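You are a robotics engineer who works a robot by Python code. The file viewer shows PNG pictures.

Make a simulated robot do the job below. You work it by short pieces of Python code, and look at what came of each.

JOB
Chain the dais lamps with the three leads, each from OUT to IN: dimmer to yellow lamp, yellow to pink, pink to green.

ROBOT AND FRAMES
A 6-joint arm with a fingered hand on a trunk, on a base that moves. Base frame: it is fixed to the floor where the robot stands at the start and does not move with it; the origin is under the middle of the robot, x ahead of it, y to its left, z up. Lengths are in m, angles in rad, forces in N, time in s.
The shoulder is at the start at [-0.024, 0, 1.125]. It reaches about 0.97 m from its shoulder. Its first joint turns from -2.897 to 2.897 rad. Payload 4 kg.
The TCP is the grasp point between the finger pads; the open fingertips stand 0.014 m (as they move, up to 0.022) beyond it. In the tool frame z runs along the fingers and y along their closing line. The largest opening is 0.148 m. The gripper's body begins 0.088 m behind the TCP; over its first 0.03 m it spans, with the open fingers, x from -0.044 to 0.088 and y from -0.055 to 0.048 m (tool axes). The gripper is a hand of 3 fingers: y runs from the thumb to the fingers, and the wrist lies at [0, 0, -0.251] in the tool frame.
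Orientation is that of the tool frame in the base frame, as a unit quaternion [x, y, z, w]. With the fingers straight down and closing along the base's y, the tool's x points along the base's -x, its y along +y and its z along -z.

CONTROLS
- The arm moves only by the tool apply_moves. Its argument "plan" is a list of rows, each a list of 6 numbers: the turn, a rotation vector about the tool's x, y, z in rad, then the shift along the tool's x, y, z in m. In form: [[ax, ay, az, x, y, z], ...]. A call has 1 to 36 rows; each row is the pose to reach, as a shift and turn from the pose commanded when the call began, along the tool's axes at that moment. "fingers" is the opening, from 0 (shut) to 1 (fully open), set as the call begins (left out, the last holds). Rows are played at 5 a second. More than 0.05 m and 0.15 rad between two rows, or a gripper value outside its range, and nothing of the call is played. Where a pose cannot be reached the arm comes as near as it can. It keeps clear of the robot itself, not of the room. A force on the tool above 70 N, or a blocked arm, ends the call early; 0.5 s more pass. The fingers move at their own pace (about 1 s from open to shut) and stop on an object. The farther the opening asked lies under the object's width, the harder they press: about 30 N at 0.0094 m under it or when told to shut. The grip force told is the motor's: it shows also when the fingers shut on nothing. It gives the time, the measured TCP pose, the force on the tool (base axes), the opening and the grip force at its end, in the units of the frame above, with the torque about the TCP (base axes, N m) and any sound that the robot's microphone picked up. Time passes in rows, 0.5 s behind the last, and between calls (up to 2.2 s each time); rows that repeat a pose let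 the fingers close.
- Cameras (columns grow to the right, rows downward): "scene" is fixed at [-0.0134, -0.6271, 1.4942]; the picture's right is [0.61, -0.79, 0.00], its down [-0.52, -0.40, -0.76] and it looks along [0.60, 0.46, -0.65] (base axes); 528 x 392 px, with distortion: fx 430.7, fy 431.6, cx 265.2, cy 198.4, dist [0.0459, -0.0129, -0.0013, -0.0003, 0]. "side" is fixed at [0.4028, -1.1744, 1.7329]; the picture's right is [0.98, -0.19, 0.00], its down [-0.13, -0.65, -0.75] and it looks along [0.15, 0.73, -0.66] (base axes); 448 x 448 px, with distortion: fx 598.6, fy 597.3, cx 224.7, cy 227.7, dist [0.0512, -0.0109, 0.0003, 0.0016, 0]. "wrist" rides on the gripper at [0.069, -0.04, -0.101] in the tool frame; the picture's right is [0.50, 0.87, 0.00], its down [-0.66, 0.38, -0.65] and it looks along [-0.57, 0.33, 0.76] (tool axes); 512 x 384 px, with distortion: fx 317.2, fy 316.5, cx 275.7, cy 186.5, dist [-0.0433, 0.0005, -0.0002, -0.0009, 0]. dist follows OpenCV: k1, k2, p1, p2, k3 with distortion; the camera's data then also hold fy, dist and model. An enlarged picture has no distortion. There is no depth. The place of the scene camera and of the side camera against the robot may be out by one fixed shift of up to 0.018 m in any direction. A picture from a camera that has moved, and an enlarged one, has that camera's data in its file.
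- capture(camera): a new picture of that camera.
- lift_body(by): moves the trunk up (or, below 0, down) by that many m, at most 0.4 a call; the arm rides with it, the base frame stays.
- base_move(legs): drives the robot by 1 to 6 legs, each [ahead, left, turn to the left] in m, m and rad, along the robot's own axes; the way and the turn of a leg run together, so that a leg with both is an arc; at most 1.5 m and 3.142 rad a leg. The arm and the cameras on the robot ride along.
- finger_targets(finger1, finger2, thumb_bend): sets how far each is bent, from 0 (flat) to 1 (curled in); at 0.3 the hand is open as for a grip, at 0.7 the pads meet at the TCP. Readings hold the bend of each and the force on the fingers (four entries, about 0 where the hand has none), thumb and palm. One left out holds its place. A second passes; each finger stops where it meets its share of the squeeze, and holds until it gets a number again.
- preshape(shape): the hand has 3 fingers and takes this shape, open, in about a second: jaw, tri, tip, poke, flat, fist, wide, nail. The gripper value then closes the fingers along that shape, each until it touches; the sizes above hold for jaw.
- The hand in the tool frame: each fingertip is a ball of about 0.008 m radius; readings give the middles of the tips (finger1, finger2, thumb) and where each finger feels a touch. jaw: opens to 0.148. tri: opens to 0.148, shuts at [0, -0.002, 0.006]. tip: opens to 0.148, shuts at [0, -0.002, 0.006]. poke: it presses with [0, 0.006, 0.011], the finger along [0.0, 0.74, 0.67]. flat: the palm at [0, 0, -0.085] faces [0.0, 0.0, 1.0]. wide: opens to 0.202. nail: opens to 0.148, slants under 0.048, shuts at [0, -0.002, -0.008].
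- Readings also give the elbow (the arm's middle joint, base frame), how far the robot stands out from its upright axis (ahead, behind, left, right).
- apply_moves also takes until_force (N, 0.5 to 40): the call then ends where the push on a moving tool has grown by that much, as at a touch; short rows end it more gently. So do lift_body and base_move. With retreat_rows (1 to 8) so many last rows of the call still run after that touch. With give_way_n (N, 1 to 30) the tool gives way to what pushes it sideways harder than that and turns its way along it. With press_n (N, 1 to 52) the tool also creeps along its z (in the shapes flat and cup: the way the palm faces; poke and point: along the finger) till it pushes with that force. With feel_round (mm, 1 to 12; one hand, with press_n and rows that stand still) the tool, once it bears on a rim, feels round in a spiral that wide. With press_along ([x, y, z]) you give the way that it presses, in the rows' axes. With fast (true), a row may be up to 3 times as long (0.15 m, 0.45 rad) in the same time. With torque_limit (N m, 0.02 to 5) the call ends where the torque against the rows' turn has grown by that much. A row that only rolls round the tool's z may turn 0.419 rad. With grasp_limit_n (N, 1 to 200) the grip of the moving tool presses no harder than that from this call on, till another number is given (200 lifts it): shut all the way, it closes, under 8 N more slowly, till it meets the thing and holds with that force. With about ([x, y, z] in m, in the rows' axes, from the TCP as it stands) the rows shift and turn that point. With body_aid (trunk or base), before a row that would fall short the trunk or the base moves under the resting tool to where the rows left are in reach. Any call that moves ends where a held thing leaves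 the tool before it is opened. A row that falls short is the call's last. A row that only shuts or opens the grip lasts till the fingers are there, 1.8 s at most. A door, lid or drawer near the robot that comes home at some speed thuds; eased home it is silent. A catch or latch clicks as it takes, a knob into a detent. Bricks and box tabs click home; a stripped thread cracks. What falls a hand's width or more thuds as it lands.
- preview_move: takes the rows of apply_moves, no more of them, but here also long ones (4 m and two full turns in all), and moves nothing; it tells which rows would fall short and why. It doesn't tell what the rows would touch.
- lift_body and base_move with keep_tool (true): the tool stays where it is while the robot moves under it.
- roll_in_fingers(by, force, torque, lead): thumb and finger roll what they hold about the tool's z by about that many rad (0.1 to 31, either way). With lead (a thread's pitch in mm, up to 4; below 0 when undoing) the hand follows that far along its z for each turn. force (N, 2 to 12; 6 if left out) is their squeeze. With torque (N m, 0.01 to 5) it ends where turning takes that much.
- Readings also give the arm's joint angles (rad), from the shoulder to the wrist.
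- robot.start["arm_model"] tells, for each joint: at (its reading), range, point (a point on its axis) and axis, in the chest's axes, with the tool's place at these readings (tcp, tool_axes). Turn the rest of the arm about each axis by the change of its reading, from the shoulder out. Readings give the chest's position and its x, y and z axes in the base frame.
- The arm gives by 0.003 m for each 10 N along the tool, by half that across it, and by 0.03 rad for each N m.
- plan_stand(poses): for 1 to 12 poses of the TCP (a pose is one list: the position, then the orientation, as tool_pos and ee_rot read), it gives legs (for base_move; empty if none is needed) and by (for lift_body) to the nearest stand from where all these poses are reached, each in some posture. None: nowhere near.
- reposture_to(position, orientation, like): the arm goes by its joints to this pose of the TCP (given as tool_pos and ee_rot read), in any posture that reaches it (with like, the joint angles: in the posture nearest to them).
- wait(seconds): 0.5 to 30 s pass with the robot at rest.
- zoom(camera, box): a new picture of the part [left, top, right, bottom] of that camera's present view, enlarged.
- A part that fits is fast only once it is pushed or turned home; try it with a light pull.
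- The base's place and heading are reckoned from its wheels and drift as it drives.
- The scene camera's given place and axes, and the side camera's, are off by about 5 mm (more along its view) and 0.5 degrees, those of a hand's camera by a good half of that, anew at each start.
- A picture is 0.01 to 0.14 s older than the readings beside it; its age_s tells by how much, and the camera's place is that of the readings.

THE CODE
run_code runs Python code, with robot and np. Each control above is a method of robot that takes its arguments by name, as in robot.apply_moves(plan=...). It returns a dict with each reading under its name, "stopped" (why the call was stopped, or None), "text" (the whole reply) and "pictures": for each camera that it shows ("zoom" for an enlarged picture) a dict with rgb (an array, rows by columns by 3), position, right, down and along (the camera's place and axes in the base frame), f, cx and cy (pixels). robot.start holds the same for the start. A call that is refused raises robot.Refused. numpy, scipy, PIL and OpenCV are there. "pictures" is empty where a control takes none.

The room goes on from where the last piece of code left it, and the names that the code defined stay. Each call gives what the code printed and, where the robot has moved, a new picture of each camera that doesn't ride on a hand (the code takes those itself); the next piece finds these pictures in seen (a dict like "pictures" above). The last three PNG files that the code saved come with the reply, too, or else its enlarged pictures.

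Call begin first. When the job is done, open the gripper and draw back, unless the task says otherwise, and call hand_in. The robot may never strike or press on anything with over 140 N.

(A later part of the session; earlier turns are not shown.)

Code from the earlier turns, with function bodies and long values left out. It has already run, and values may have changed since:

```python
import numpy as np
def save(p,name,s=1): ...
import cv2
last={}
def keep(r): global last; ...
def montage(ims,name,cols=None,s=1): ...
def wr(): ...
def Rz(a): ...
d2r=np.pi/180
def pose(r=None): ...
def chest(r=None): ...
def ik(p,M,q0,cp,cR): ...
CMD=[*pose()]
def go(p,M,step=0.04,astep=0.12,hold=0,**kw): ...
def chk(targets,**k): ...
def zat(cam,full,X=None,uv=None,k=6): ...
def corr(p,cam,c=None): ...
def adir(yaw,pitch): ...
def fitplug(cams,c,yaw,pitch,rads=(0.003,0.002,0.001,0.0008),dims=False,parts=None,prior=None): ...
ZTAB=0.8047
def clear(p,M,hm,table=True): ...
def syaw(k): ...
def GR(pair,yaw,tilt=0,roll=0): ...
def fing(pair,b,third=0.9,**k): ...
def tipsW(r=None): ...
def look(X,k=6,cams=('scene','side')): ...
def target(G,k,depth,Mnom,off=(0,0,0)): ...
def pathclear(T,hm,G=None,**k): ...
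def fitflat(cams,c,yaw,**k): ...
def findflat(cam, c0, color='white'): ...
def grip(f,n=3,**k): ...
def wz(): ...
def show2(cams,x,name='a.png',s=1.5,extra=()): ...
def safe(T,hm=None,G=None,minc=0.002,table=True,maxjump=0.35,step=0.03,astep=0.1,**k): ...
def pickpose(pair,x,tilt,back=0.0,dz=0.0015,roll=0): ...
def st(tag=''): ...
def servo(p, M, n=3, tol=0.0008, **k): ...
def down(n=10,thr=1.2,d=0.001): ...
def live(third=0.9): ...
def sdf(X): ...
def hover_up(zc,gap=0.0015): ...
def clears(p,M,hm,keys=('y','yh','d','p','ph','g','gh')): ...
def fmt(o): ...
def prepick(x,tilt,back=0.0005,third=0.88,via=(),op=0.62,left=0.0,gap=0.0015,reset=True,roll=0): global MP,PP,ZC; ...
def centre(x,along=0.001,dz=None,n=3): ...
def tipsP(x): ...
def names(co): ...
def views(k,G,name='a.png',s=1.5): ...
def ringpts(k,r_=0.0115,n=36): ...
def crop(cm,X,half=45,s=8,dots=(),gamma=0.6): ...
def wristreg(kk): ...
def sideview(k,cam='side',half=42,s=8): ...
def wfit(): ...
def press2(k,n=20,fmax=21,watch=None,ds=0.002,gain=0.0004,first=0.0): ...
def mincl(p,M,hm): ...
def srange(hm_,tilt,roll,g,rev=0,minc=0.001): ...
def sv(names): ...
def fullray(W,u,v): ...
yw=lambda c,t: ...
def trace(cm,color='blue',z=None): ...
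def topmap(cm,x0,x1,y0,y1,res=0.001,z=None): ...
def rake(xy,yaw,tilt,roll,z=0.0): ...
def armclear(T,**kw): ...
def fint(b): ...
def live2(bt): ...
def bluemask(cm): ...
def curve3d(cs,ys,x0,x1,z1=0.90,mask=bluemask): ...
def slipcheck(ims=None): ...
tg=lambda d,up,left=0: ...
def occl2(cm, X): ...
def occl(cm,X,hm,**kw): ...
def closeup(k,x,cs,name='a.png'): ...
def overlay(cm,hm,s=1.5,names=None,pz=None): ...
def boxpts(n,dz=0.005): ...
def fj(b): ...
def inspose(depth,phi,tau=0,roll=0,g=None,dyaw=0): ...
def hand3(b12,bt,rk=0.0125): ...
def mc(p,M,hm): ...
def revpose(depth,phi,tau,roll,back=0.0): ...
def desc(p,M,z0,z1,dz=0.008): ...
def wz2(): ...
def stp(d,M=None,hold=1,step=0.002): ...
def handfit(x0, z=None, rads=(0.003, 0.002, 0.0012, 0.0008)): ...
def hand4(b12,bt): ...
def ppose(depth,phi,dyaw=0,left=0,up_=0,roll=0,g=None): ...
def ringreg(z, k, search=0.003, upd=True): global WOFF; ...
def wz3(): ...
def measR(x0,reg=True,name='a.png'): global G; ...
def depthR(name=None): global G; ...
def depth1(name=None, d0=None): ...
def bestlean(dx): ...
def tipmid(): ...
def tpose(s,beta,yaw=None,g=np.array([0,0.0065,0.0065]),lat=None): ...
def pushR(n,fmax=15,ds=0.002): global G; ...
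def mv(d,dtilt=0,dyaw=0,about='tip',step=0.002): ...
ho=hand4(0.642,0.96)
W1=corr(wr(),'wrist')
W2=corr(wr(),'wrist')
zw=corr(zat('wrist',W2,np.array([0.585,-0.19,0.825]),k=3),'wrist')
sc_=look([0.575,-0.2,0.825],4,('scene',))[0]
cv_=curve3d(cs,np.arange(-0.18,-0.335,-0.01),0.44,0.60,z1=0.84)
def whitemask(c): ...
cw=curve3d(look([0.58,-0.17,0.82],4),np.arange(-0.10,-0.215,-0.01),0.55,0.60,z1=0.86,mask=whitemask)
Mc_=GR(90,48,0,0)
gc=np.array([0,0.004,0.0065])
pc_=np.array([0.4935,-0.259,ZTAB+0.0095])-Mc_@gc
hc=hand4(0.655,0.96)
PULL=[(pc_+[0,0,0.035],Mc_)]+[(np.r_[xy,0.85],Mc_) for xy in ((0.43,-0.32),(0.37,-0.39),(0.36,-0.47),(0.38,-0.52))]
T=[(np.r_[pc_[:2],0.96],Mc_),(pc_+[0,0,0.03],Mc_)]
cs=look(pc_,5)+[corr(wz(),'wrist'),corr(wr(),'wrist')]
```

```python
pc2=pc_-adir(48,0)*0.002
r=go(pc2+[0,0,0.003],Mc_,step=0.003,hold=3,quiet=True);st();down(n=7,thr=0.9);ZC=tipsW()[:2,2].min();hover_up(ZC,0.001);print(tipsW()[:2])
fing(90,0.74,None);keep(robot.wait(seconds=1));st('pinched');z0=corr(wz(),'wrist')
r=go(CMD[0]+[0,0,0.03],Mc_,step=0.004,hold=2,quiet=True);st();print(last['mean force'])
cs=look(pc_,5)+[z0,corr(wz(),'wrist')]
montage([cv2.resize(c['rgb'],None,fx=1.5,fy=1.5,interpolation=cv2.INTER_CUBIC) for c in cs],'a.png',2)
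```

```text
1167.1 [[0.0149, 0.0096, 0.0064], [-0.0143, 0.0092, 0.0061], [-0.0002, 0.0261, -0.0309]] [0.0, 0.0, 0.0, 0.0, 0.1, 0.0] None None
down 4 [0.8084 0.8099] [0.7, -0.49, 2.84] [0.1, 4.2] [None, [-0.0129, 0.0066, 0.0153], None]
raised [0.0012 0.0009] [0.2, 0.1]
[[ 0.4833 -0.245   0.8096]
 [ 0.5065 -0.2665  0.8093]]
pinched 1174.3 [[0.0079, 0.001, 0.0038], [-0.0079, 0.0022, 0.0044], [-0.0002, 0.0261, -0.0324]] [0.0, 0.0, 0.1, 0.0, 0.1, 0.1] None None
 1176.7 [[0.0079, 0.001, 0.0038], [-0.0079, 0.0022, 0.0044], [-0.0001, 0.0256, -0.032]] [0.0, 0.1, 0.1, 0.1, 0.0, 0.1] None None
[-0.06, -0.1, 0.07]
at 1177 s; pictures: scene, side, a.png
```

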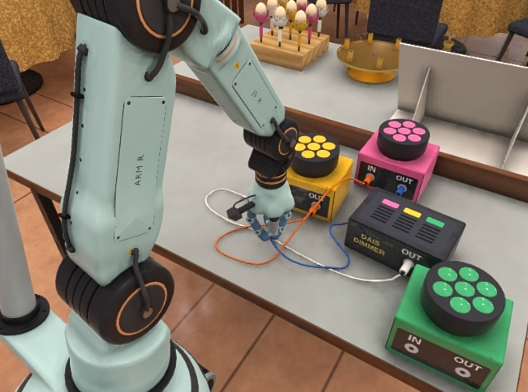

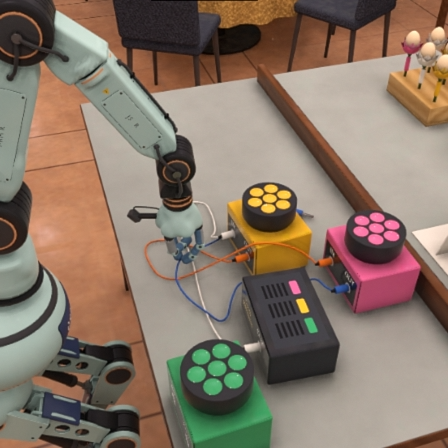

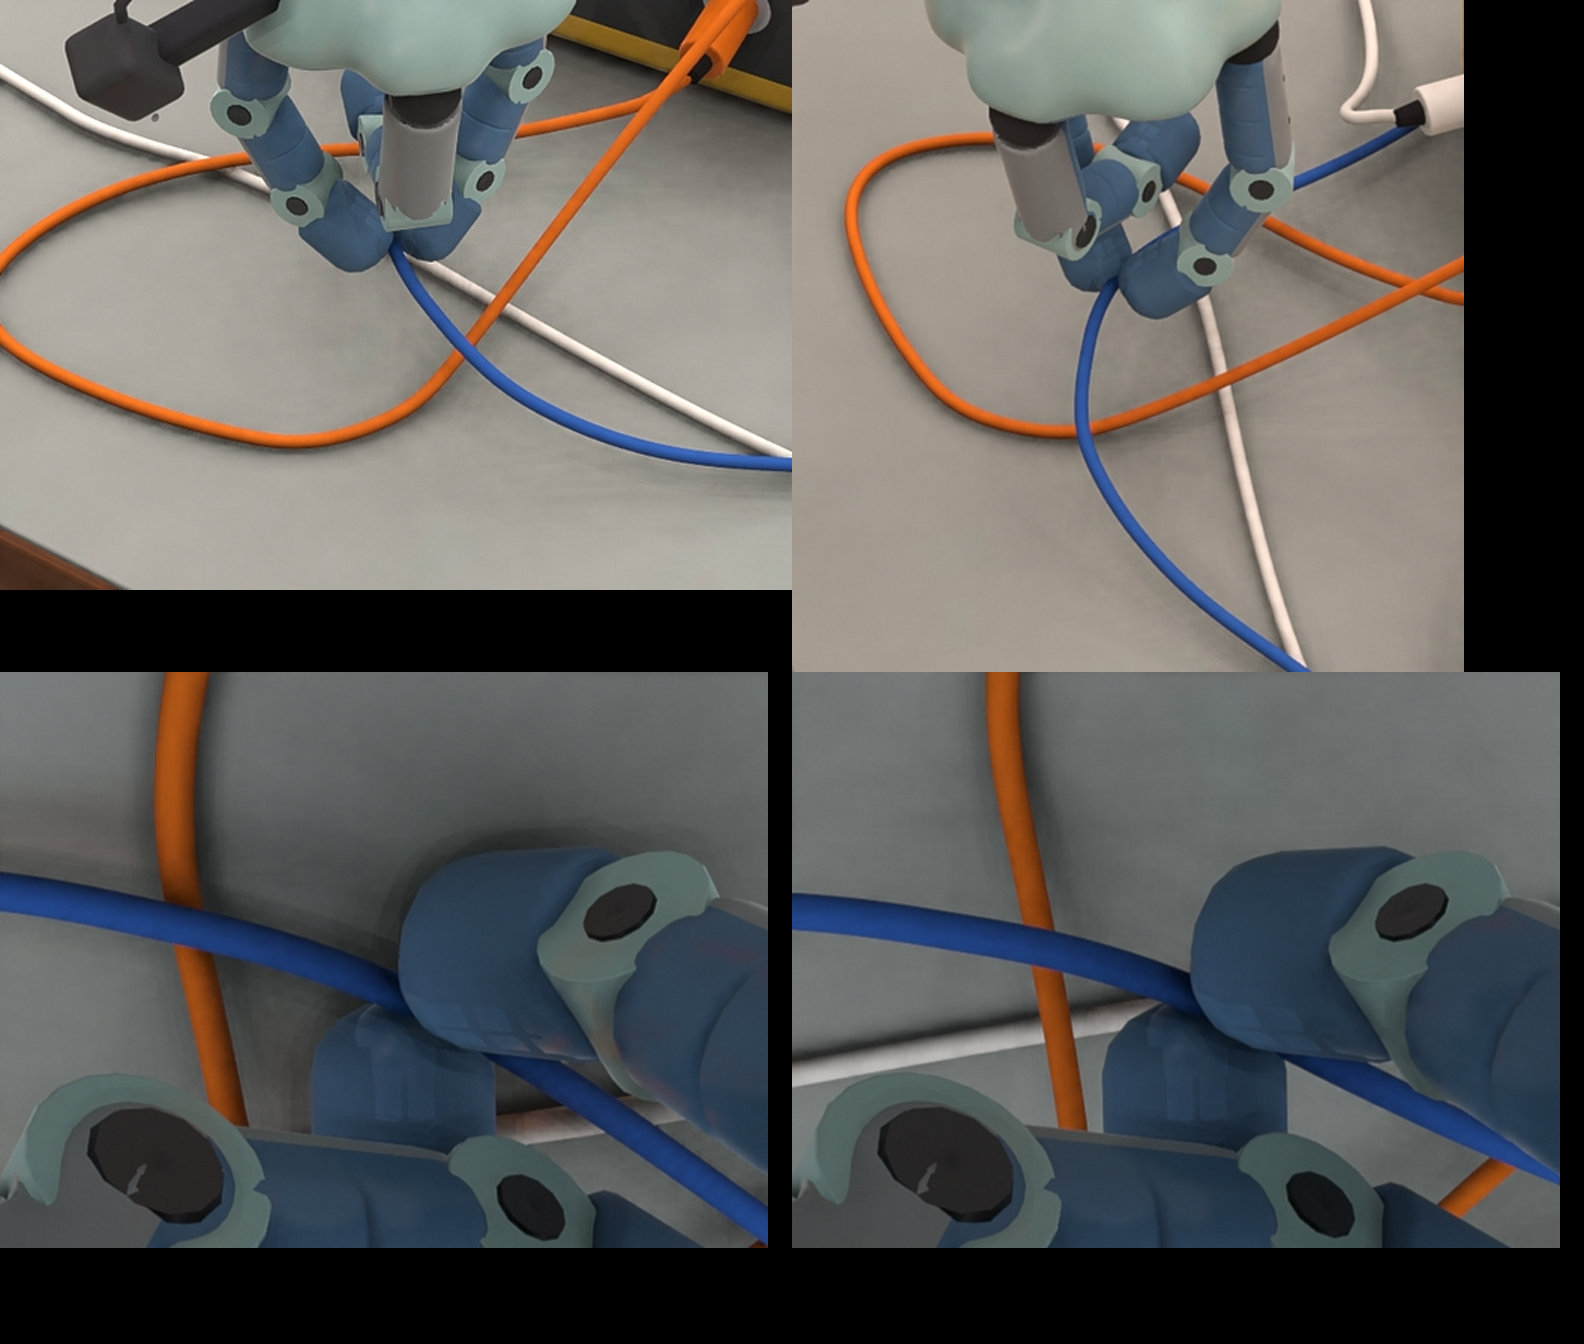

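```python
ims=[]
for xy in ((0.43,-0.32),(0.385,-0.385)):
    r=go(np.r_[xy,0.85],Mc_,step=0.007,hold=2,quiet=True);print(r.get('mean force'),r['stopped'])
    ims+=look([0.56,-0.22,0.82],2.2)
    if r['stopped'] or np.linalg.norm(r['mean force'])>1.5: break
montage([cv2.resize(c['rgb'],None,fx=1.5,fy=1.5,interpolation=cv2.INTER_CUBIC) for c in ims],'a.png',2)
```

```text
[-0.05, 0.2, -0.06] None
[0.27, -0.06, 0.01] None
at 1183 s; pictures: scene, side, a.png
```

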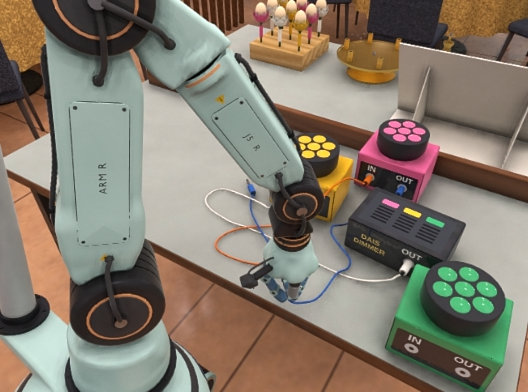

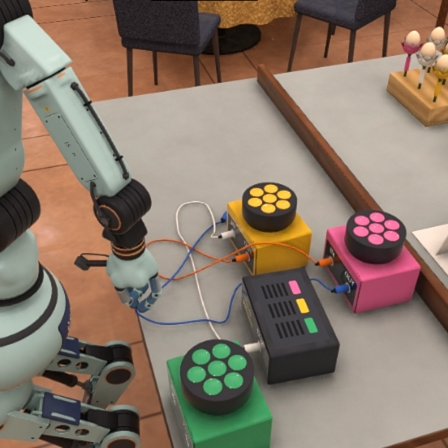

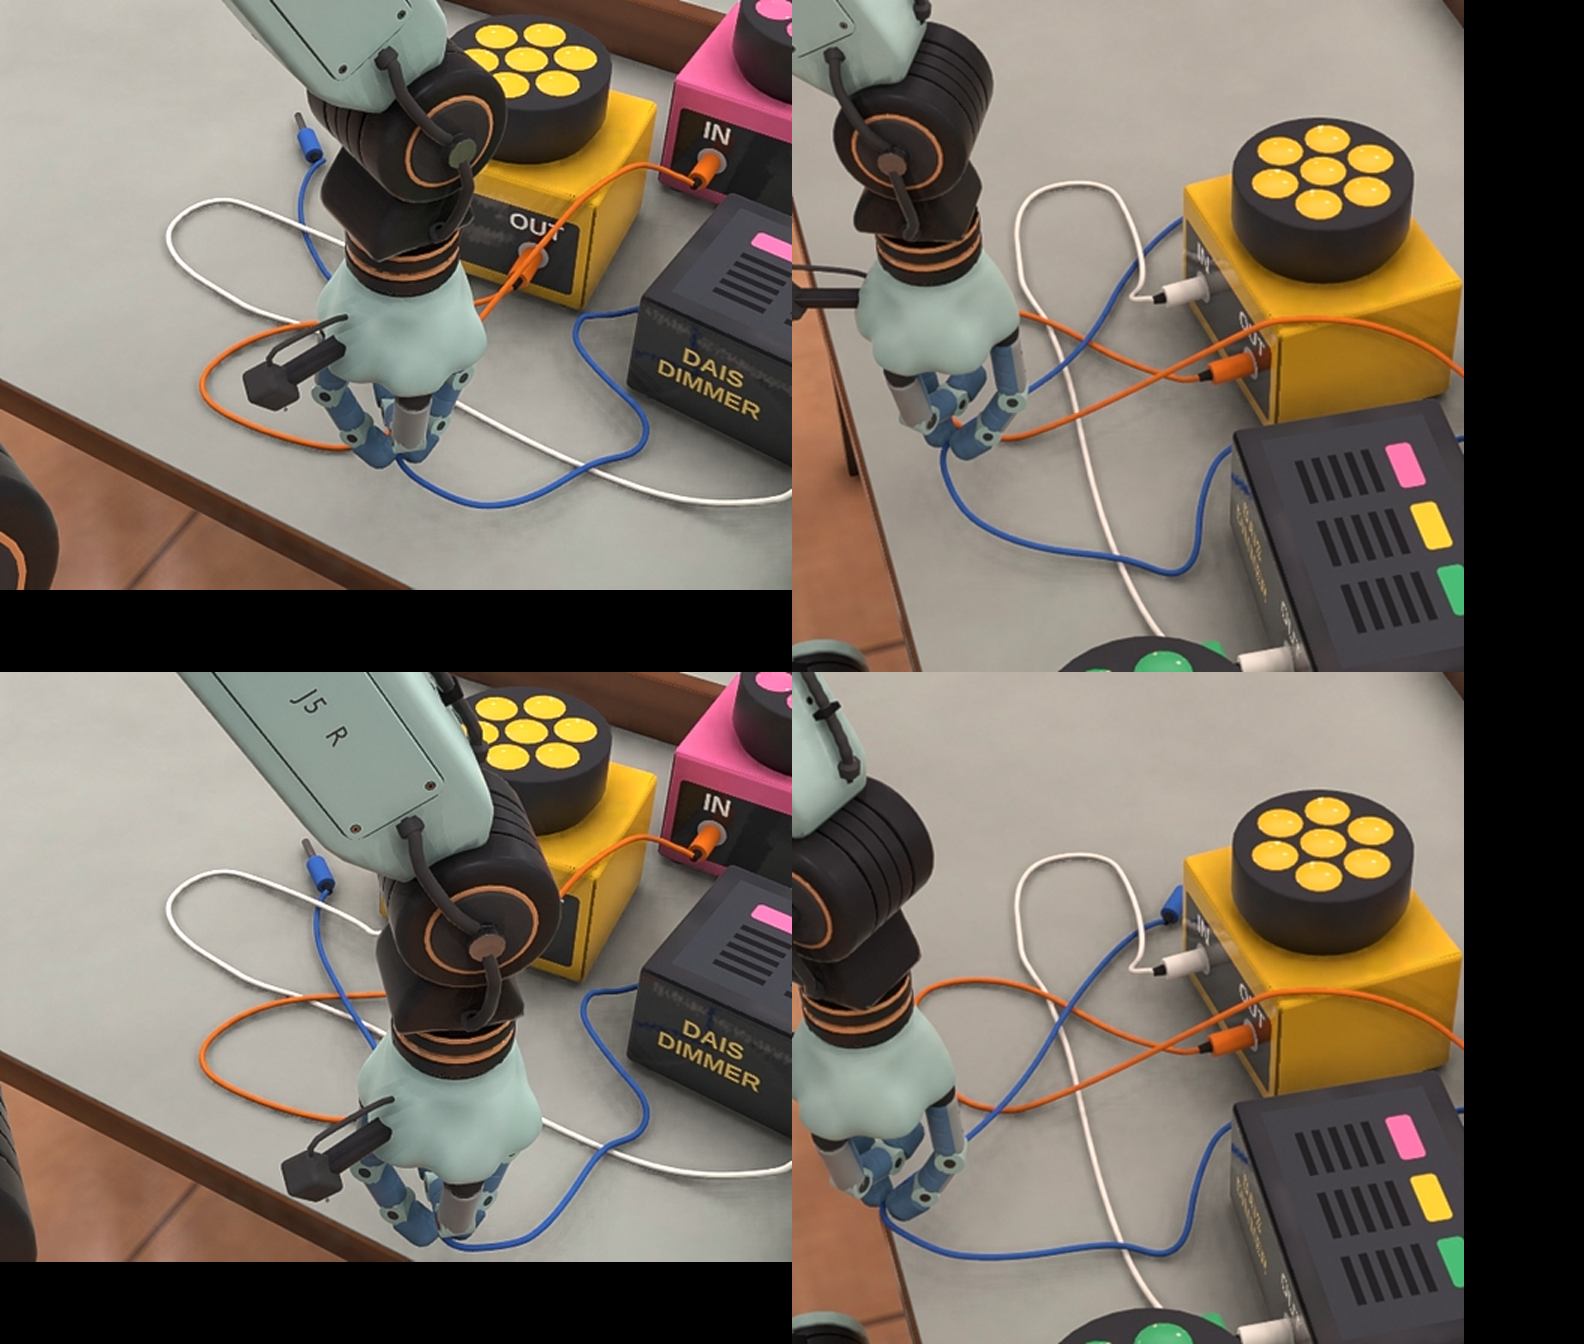

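```python
ims=[]
for xy in ((0.385,-0.435),(0.385,-0.485)):
    r=go(np.r_[xy,0.85],Mc_,step=0.005,hold=2,quiet=True);print(r.get('mean force'),r['stopped'])
    ims+=look([0.56,-0.17,0.82],3.5)
    if r['stopped'] or np.linalg.norm(r['mean force'])>1.5: break
montage([cv2.resize(c['rgb'],None,fx=1.5,fy=1.5,interpolation=cv2.INTER_CUBIC) for c in ims],'a.png',2)
```

```text
[-0.09, -0.06, -0.1] None
[0.11, -0.02, -0.07] None
at 1189 s; pictures: scene, side, a.png
```

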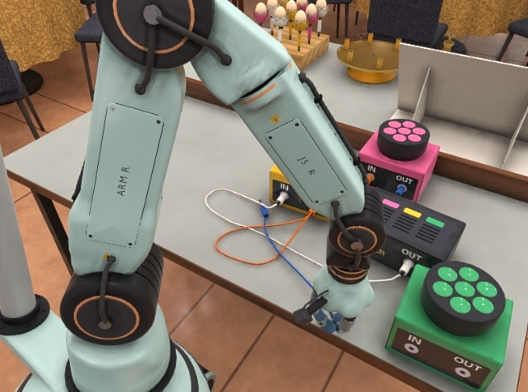

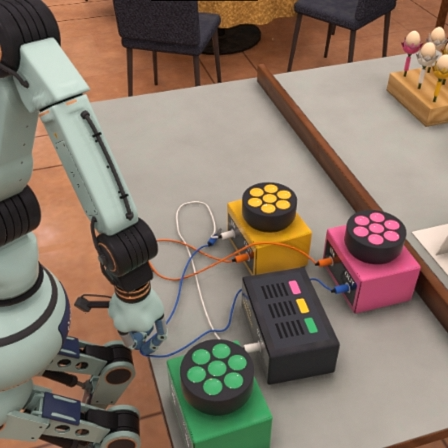

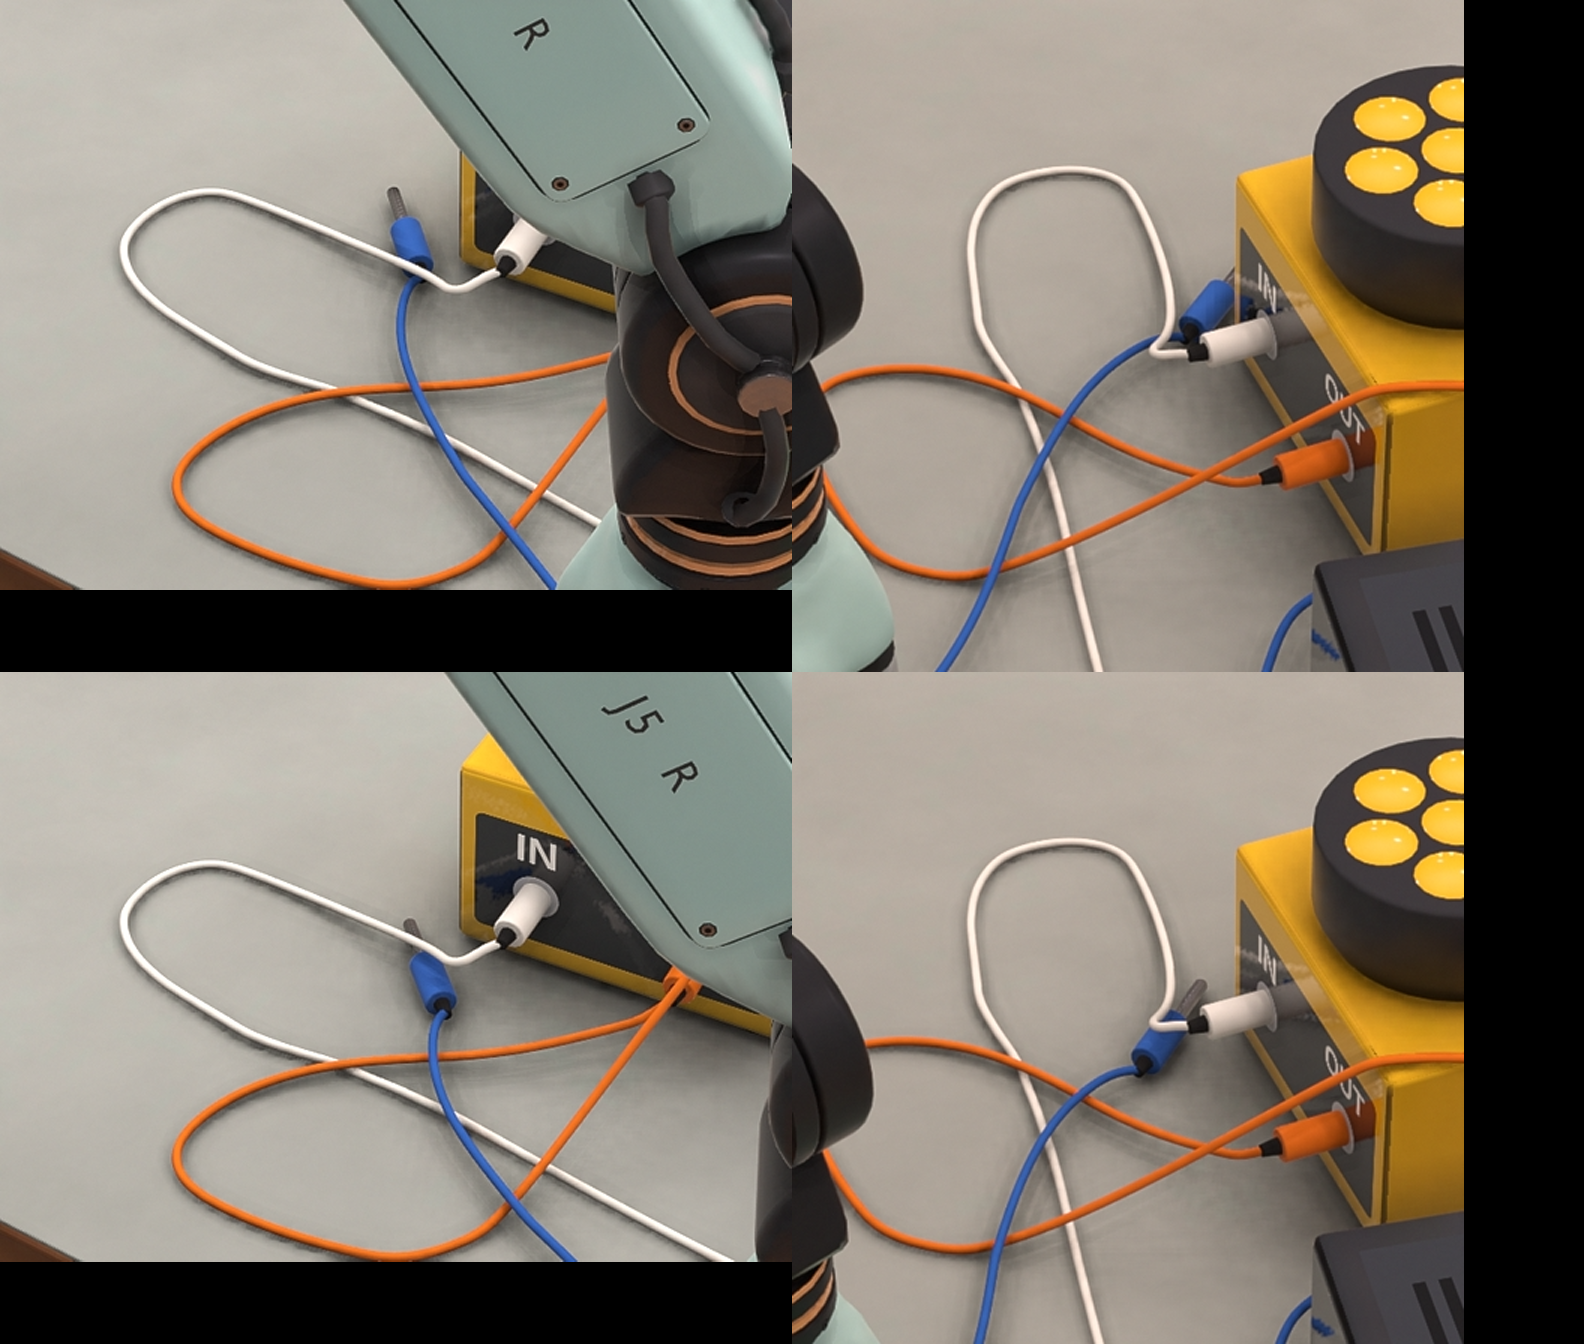

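```python
ims=[]
for xyz in ((0.375,-0.495,0.93),(0.375,-0.495,0.99)):
    r=go(np.array(xyz),Mc_,step=0.007,hold=2,quiet=True);print(r.get('mean force'),r['stopped'])
    ims+=look([0.52,-0.28,0.83],2.3)
    if r['stopped'] or np.linalg.norm(r['mean force'])>1.5: break
montage([cv2.resize(c['rgb'],None,fx=1.5,fy=1.5,interpolation=cv2.INTER_CUBIC) for c in ims],'a.png',2)
```

```text
[-0.43, -0.17, -0.21] None
[0.37, 0.21, -0.4] None
at 1195 s; pictures: scene, side, a.png
```

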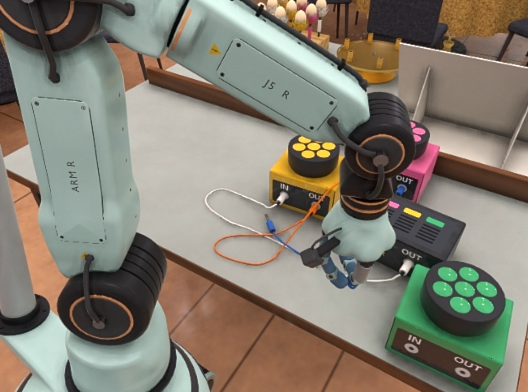

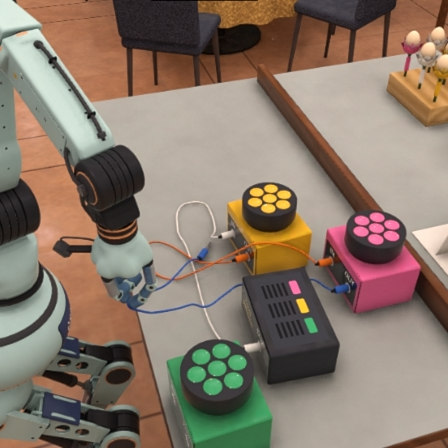

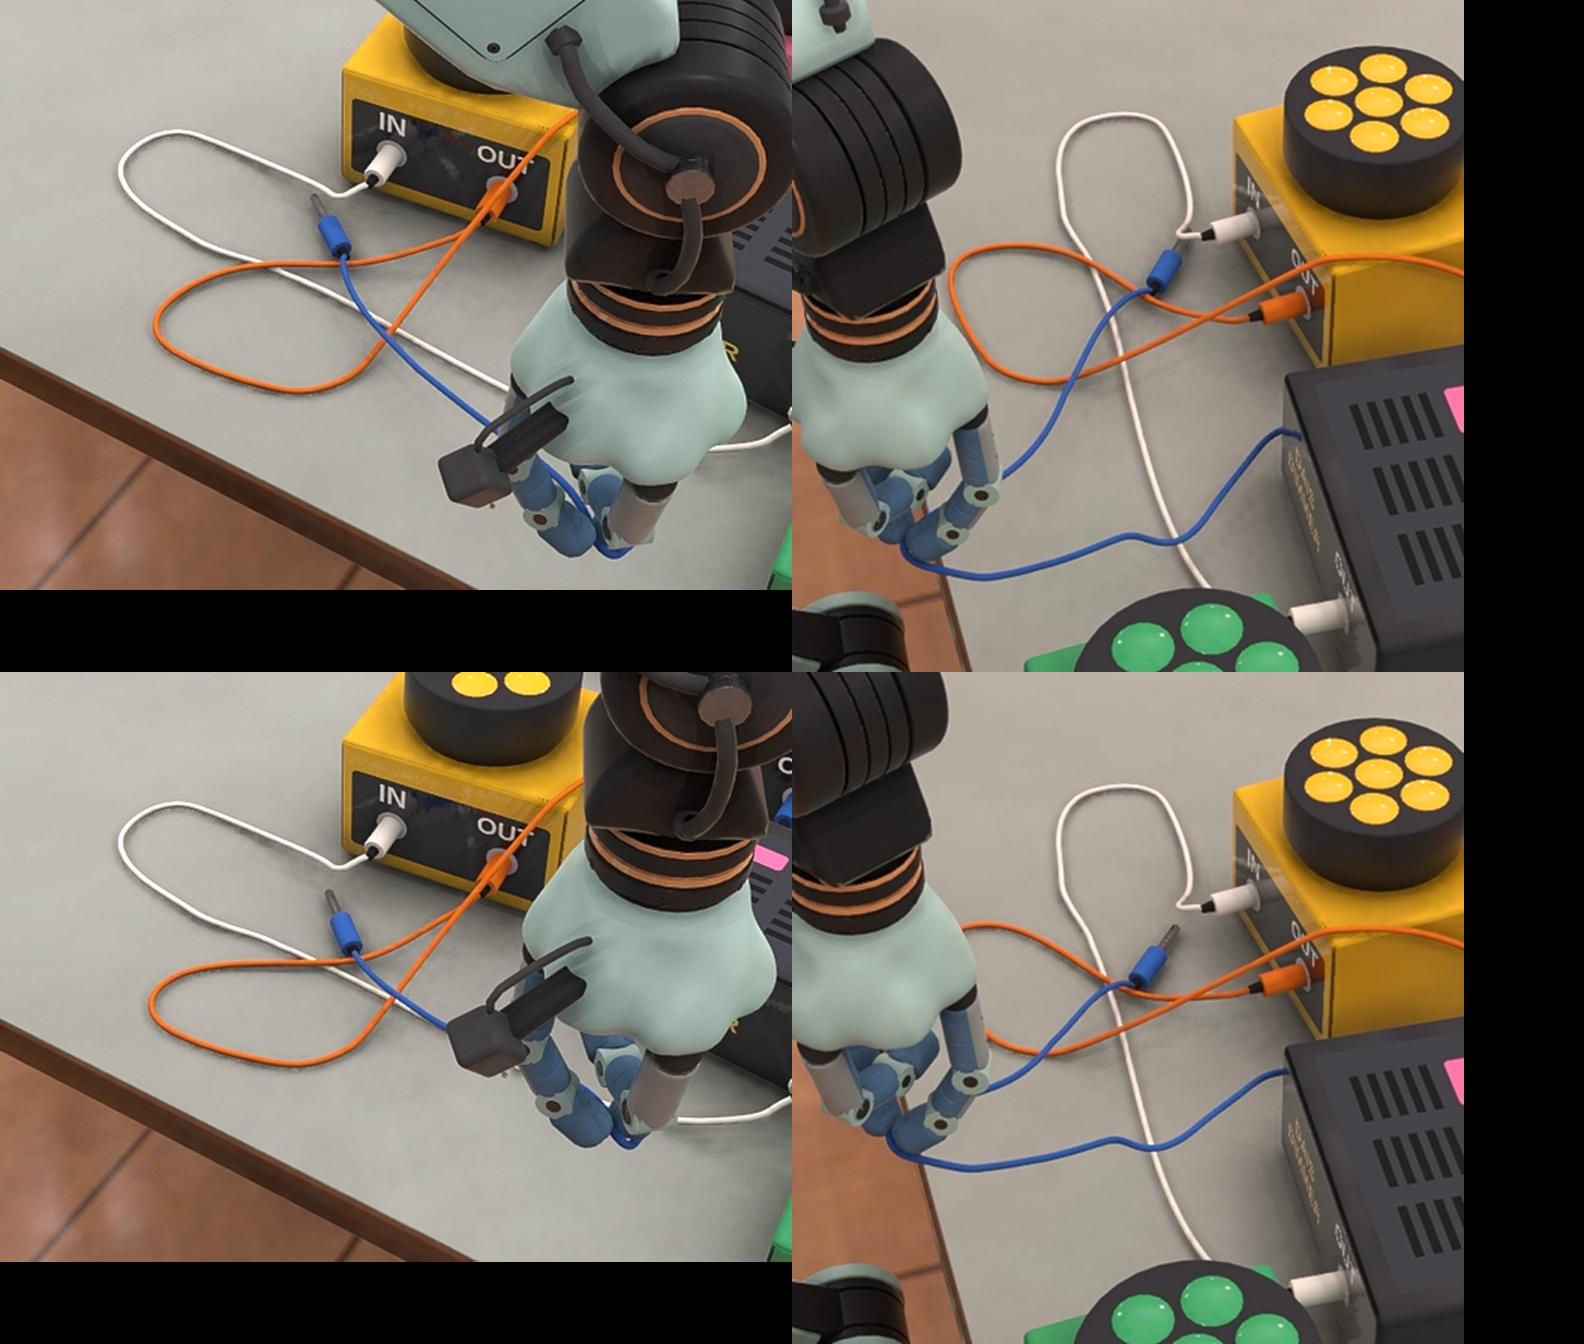

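```python
T=[(np.array([0.39,-0.47,0.93]),Mc_),(np.array([0.405,-0.485,0.86]),Mc_),(np.array([0.415,-0.49,0.828]),Mc_)]
r=safe(T,hand4(0.7,0.96),step=0.008,hold=2,quiet=True)
fing(90,0.62,None);keep(robot.wait(seconds=1))
r=safe([(CMD[0]+[0,0.0,0.06],Mc_),(np.array([0.45,-0.40,0.95]),GR(90,52,10,0)),(np.array([0.50,-0.27,0.93]),GR(90,55,20,0))],hand4(0.62,0.96),step=0.015,hold=2,quiet=True)
W=corr(wr(),'wrist');cs=look([0.535,-0.22,0.81],6)+[corr(zat('wrist',W,np.array([0.535,-0.22,0.81]),k=3),'wrist'),W]
montage([cv2.resize(c['rgb'],None,fx=1.5,fy=1.5,interpolation=cv2.INTER_CUBIC) for c in cs],'a.png',2)
```

```text
chk err 0.0000 jump 0.02 min|j6| 0.55 [ 0.78  0.16  0.    2.3   0.26  0.55 -1.82]
path clearance (np.float64(0.0118), 'f1d', 'table', array([ 0.415, -0.49 ,  0.828]))
chk err 0.0000 jump 0.05 min|j6| 0.60 [ 0.33 -0.17  0.    2.35  0.59  0.77 -1.71]
path clearance (np.float64(0.0168), 'f1d', 'table', array([ 0.415, -0.49 ,  0.833]))
at 1207 s; pictures: scene, side, a.png
```

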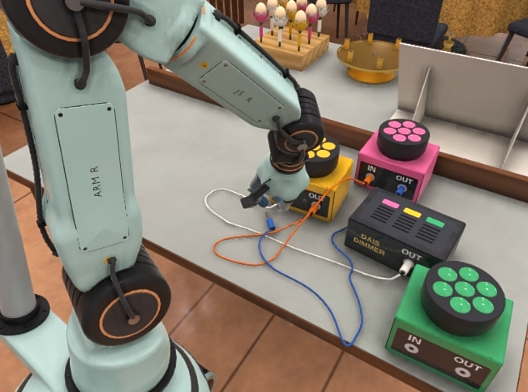

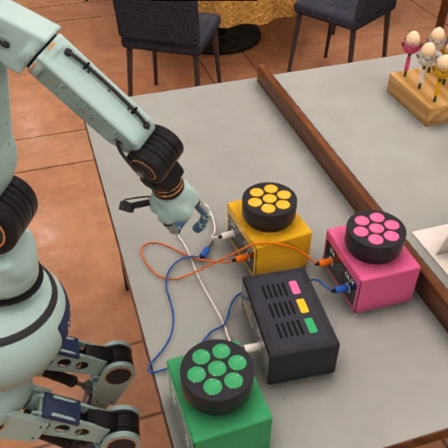

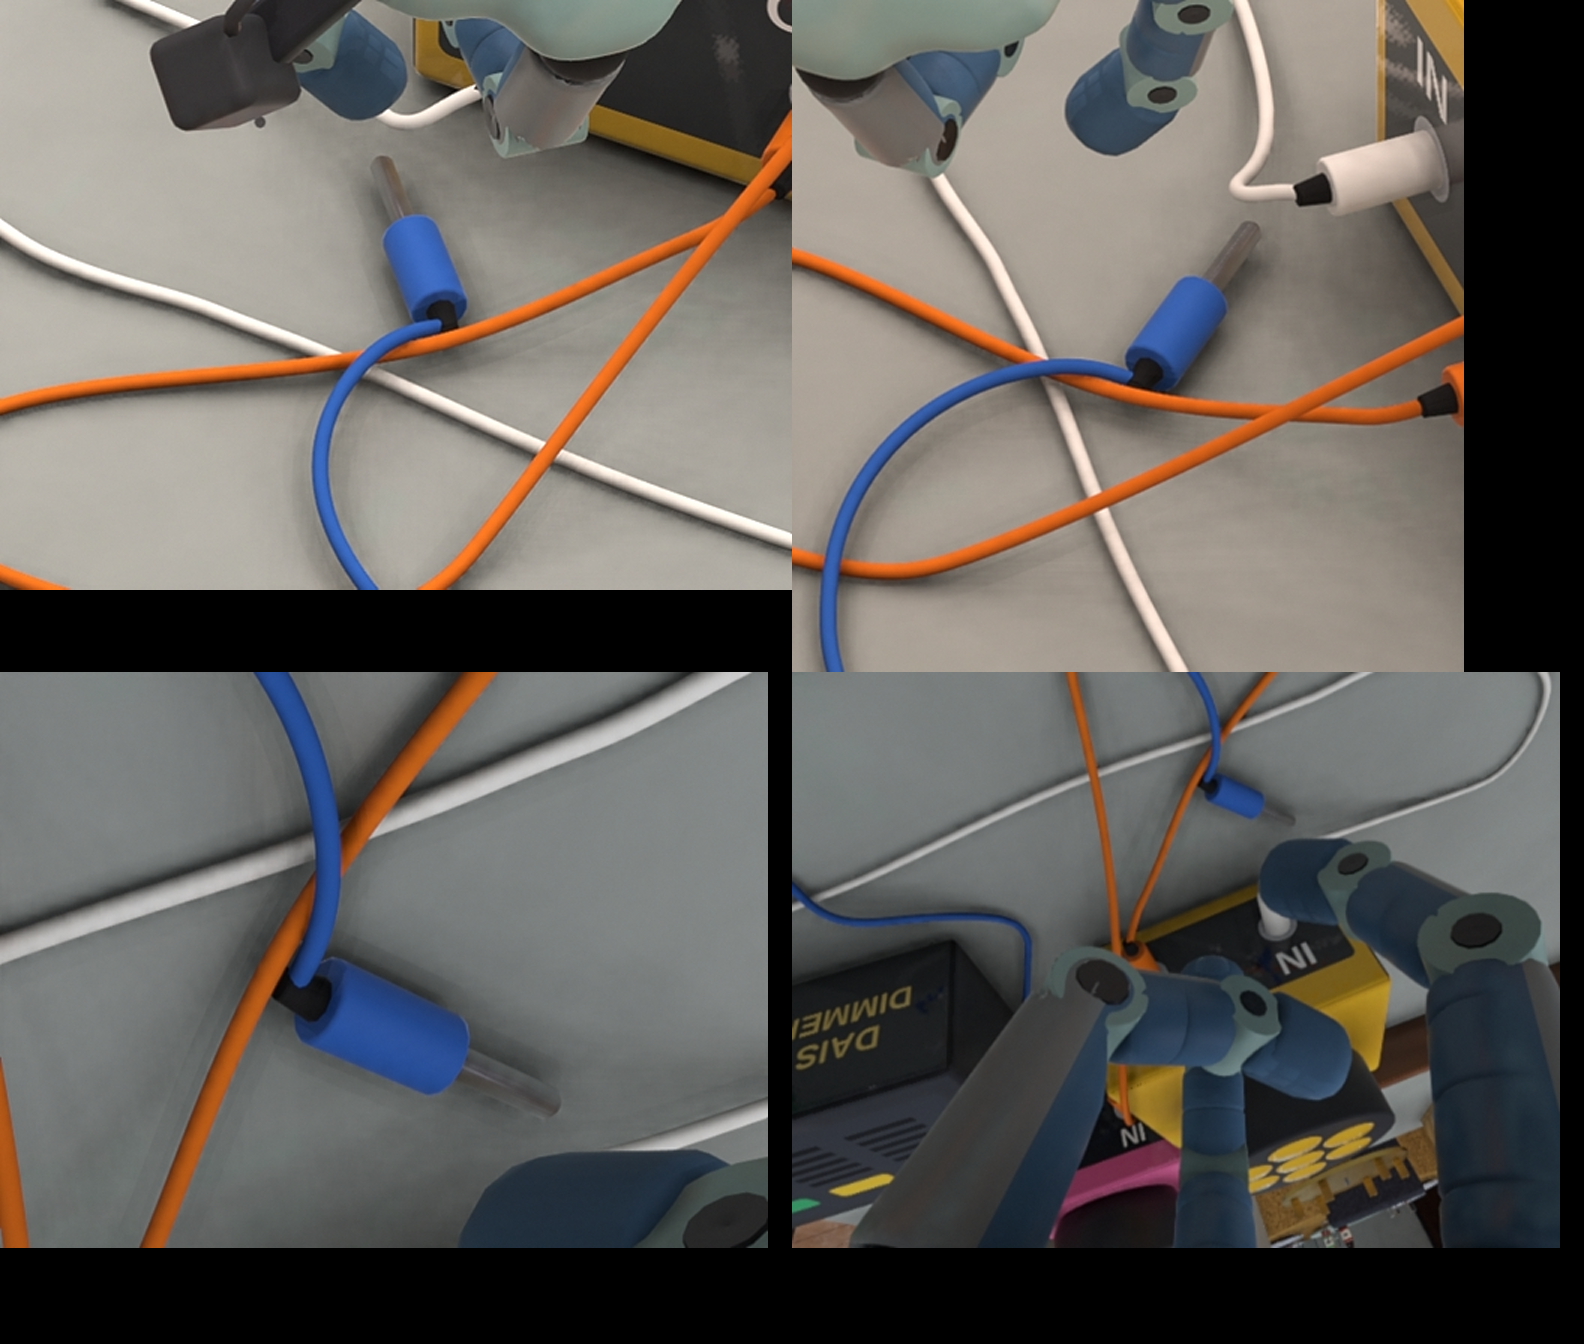

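```python
c0=findflat(cs[2],[0.535,-0.22,0.809],'blue');print(c0)
xA=fitplug(cs[:3],np.r_[c0[:2],ZTAB+0.008],50,0,prior=[.01,.01,.003,30,10]);print(xA)
show2(cs[:3],xA,'a.png')
k='gIN';Rk=Rz(syaw(k)*d2r)
hq=hand4(0.64,0.88)
for tl in (20,24,28):
    pp,Mp=pickpose(90,np.r_[xA[:4],0],tl,back=0.0005,dz=0.001);print(tl,clear(pp,Mp,hq,False),clear(pp,Mp,hq,True))
    Gn=(np.array([0,0.004,0.008]),Mp.T@adir(*xA[3:5]));Mn=GR(90,syaw(k),tl,0)
    T=[(pp+[0,0,0.05],Mp),(pp,Mp),(pp+[0,0,0.04],Mp),(np.array([0.47,-0.40,0.86]),GR(90,30,tl,0)),(np.array([0.38,-0.49,0.86]),Mn),target(Gn,k,-0.015,Mn),target(Gn,k,0.018,Mn)]
    chk(T);pathclear(T[2:],hand4(0.667,0.88));armclear(T)
    for d in (0.018,0.024,0.03): print('  ',d,fmt(clears(*target(Gn,k,d,Mn),hand4(0.667,0.88))))
```

```text
[ 0.5488 -0.2183  0.8092]
plug c [ 0.547  -0.22    0.8095] yaw 53.8 pitch -1.1 inl 139/188 []
[ 0.547  -0.22    0.8095 53.7531 -1.105 ]
20 (np.float64(0.0139), 'f2m', 'w2') (np.float64(0.0008), 'f1d', 'table')
chk err 0.0000 jump 0.21 min|j6| 0.42 [ 1.21  0.3   0.    2.16  0.88  0.73 -2.04]
path clearance (np.float64(0.0125), 'thd', 'g', array([ 0.398, -0.605,  0.85 ]))
arm clearance (np.float64(0.114), 'yh') min j4 2.16
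   0.018 g:thd 12.5
   0.024 g:thd 6.5 gh:f2k 16.2
   0.03 g:thd 0.5 gh:f2k 10.2
24 (np.float64(0.0157), 'f2m', 'w2') (np.float64(0.001), 'f1d', 'table')
chk err 0.0000 jump 0.23 min|j6| 0.45 [ 1.25  0.32  0.    2.18  0.98  0.76 -2.16]
path clearance (np.float64(0.0143), 'f2d', 'g', array([ 0.397, -0.605,  0.85 ]))
arm clearance (np.float64(0.122), 'yh') min j4 2.18
   0.018 g:f2d 14.3
   0.024 g:f2d 8.3
   0.03 g:f2d 2.3 gh:f2k 14.0
28 (np.float64(0.0175), 'f2m', 'w2') (np.float64(0.0012), 'f1d', 'table')
chk err 0.0000 jump 0.23 min|j6| 0.51 [ 1.28  0.34  0.    2.19  1.07  0.8  -2.28]
path clearance (np.float64(0.0144), 'f1d', 'g', array([ 0.397, -0.605,  0.849]))
arm clearance (np.float64(0.131), 'yh') min j4 2.19
   0.018 g:f1d 14.4
   0.024 g:f1d 8.4
   0.03 g:f1d 2.4 gh:f2k 17.9
at 1207 s; pictures: a.png
```

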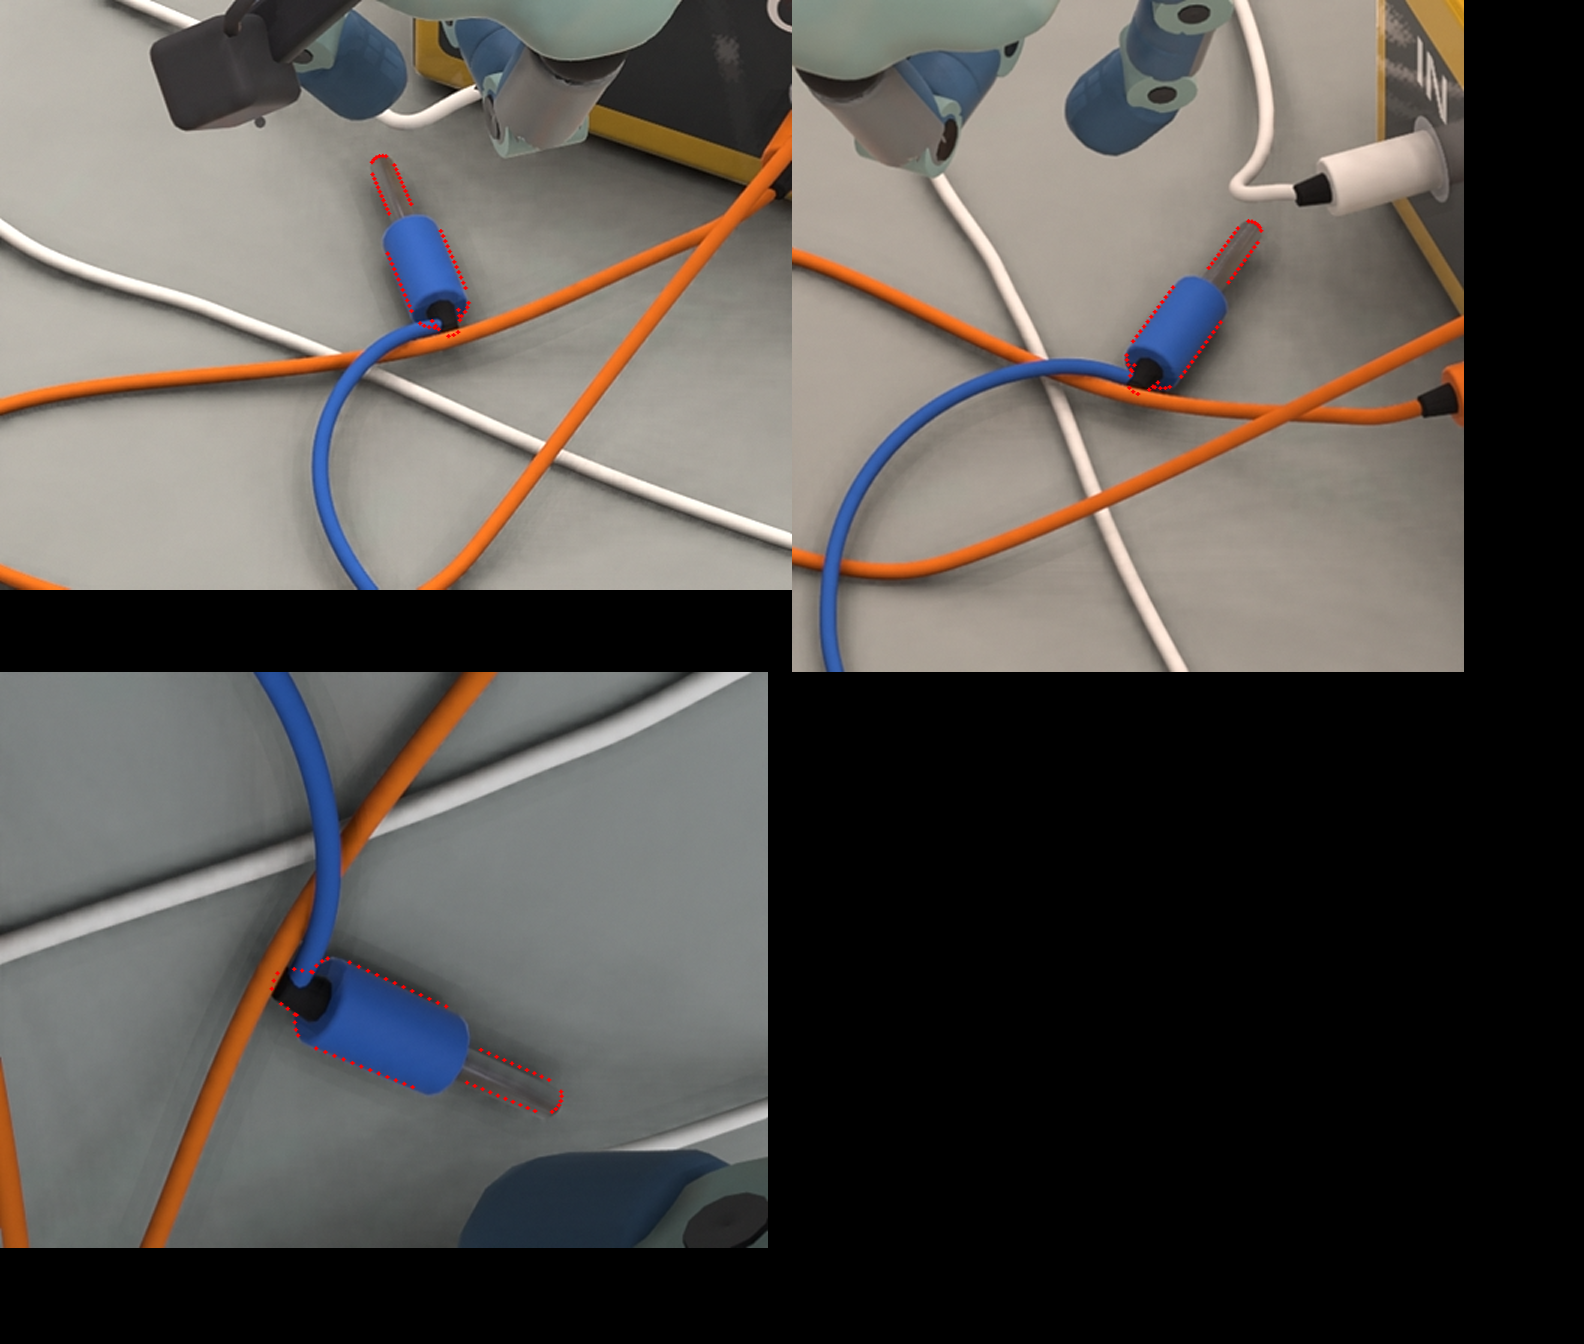

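```python
xA=np.r_[xA[:2],ZTAB+0.0078,xA[3],0]
ok=prepick(xA,27,back=0.0005,third=0.88)
z=corr(wz(),'wrist');hm=live(0.9)
xw=fitflat([z],xA[:2],xA[3]);tipsP(xw)
show2([z]+look(xA[:3],6,('side',)),xw,'a.png')
```

```text
pick clearance (np.float64(0.0165), 'f2m', 'w2')
chk err 0.0000 jump 0.12 min|j6| 0.49 [ 0.23  0.19  0.    2.4   1.28  0.49 -2.34]
chk err 0.0000 jump 0.09 min|j6| 0.58 [ 0.23  0.02  0.    2.37  0.98  0.58 -2.  ]
path clearance (np.float64(0.0236), 'f2d', 'w2', array([ 0.541, -0.228,  0.872]))
servo err [ 0.1298  0.7989 -0.4411]
down 3 [0.8111 0.8114] [-0.15, 0.27, 1.02] [0.7, 0.5] [[0.0184, 0.004, 0.0154], [-0.018, 0.0051, 0.0157], None]
STOP/short: stopped in row 2: the held thing left the tool; the commanded pose is now the measured one miss [ 0.0013 -0.0004 -0.0034]
time: 1223.0
raised [0.0016 0.0017] [0.1, 0.1]
 1223.6 [[0.0164, 0.0092, 0.0061], [-0.0162, 0.0092, 0.006], [0.0001, 0.0191, -0.0168]] [0.1, 0.1, 0.0, 0.1, 0.0, 0.0] None None
[0.0016 0.0017] [ 0.6298 -0.0011  1.9589]
tips in plug frame [[  1.5  15.9   3.7]
 [  1.4 -16.7   3.8]]
plug c [ 0.549  -0.2192  0.8087] yaw 48.6 pitch 0.0 inl 42/55 []
tips in plug frame [[ -1.8  16.9   4. ]
 [  1.  -15.6   4.1]]
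at 1224 s; pictures: scene, side, a.png
```

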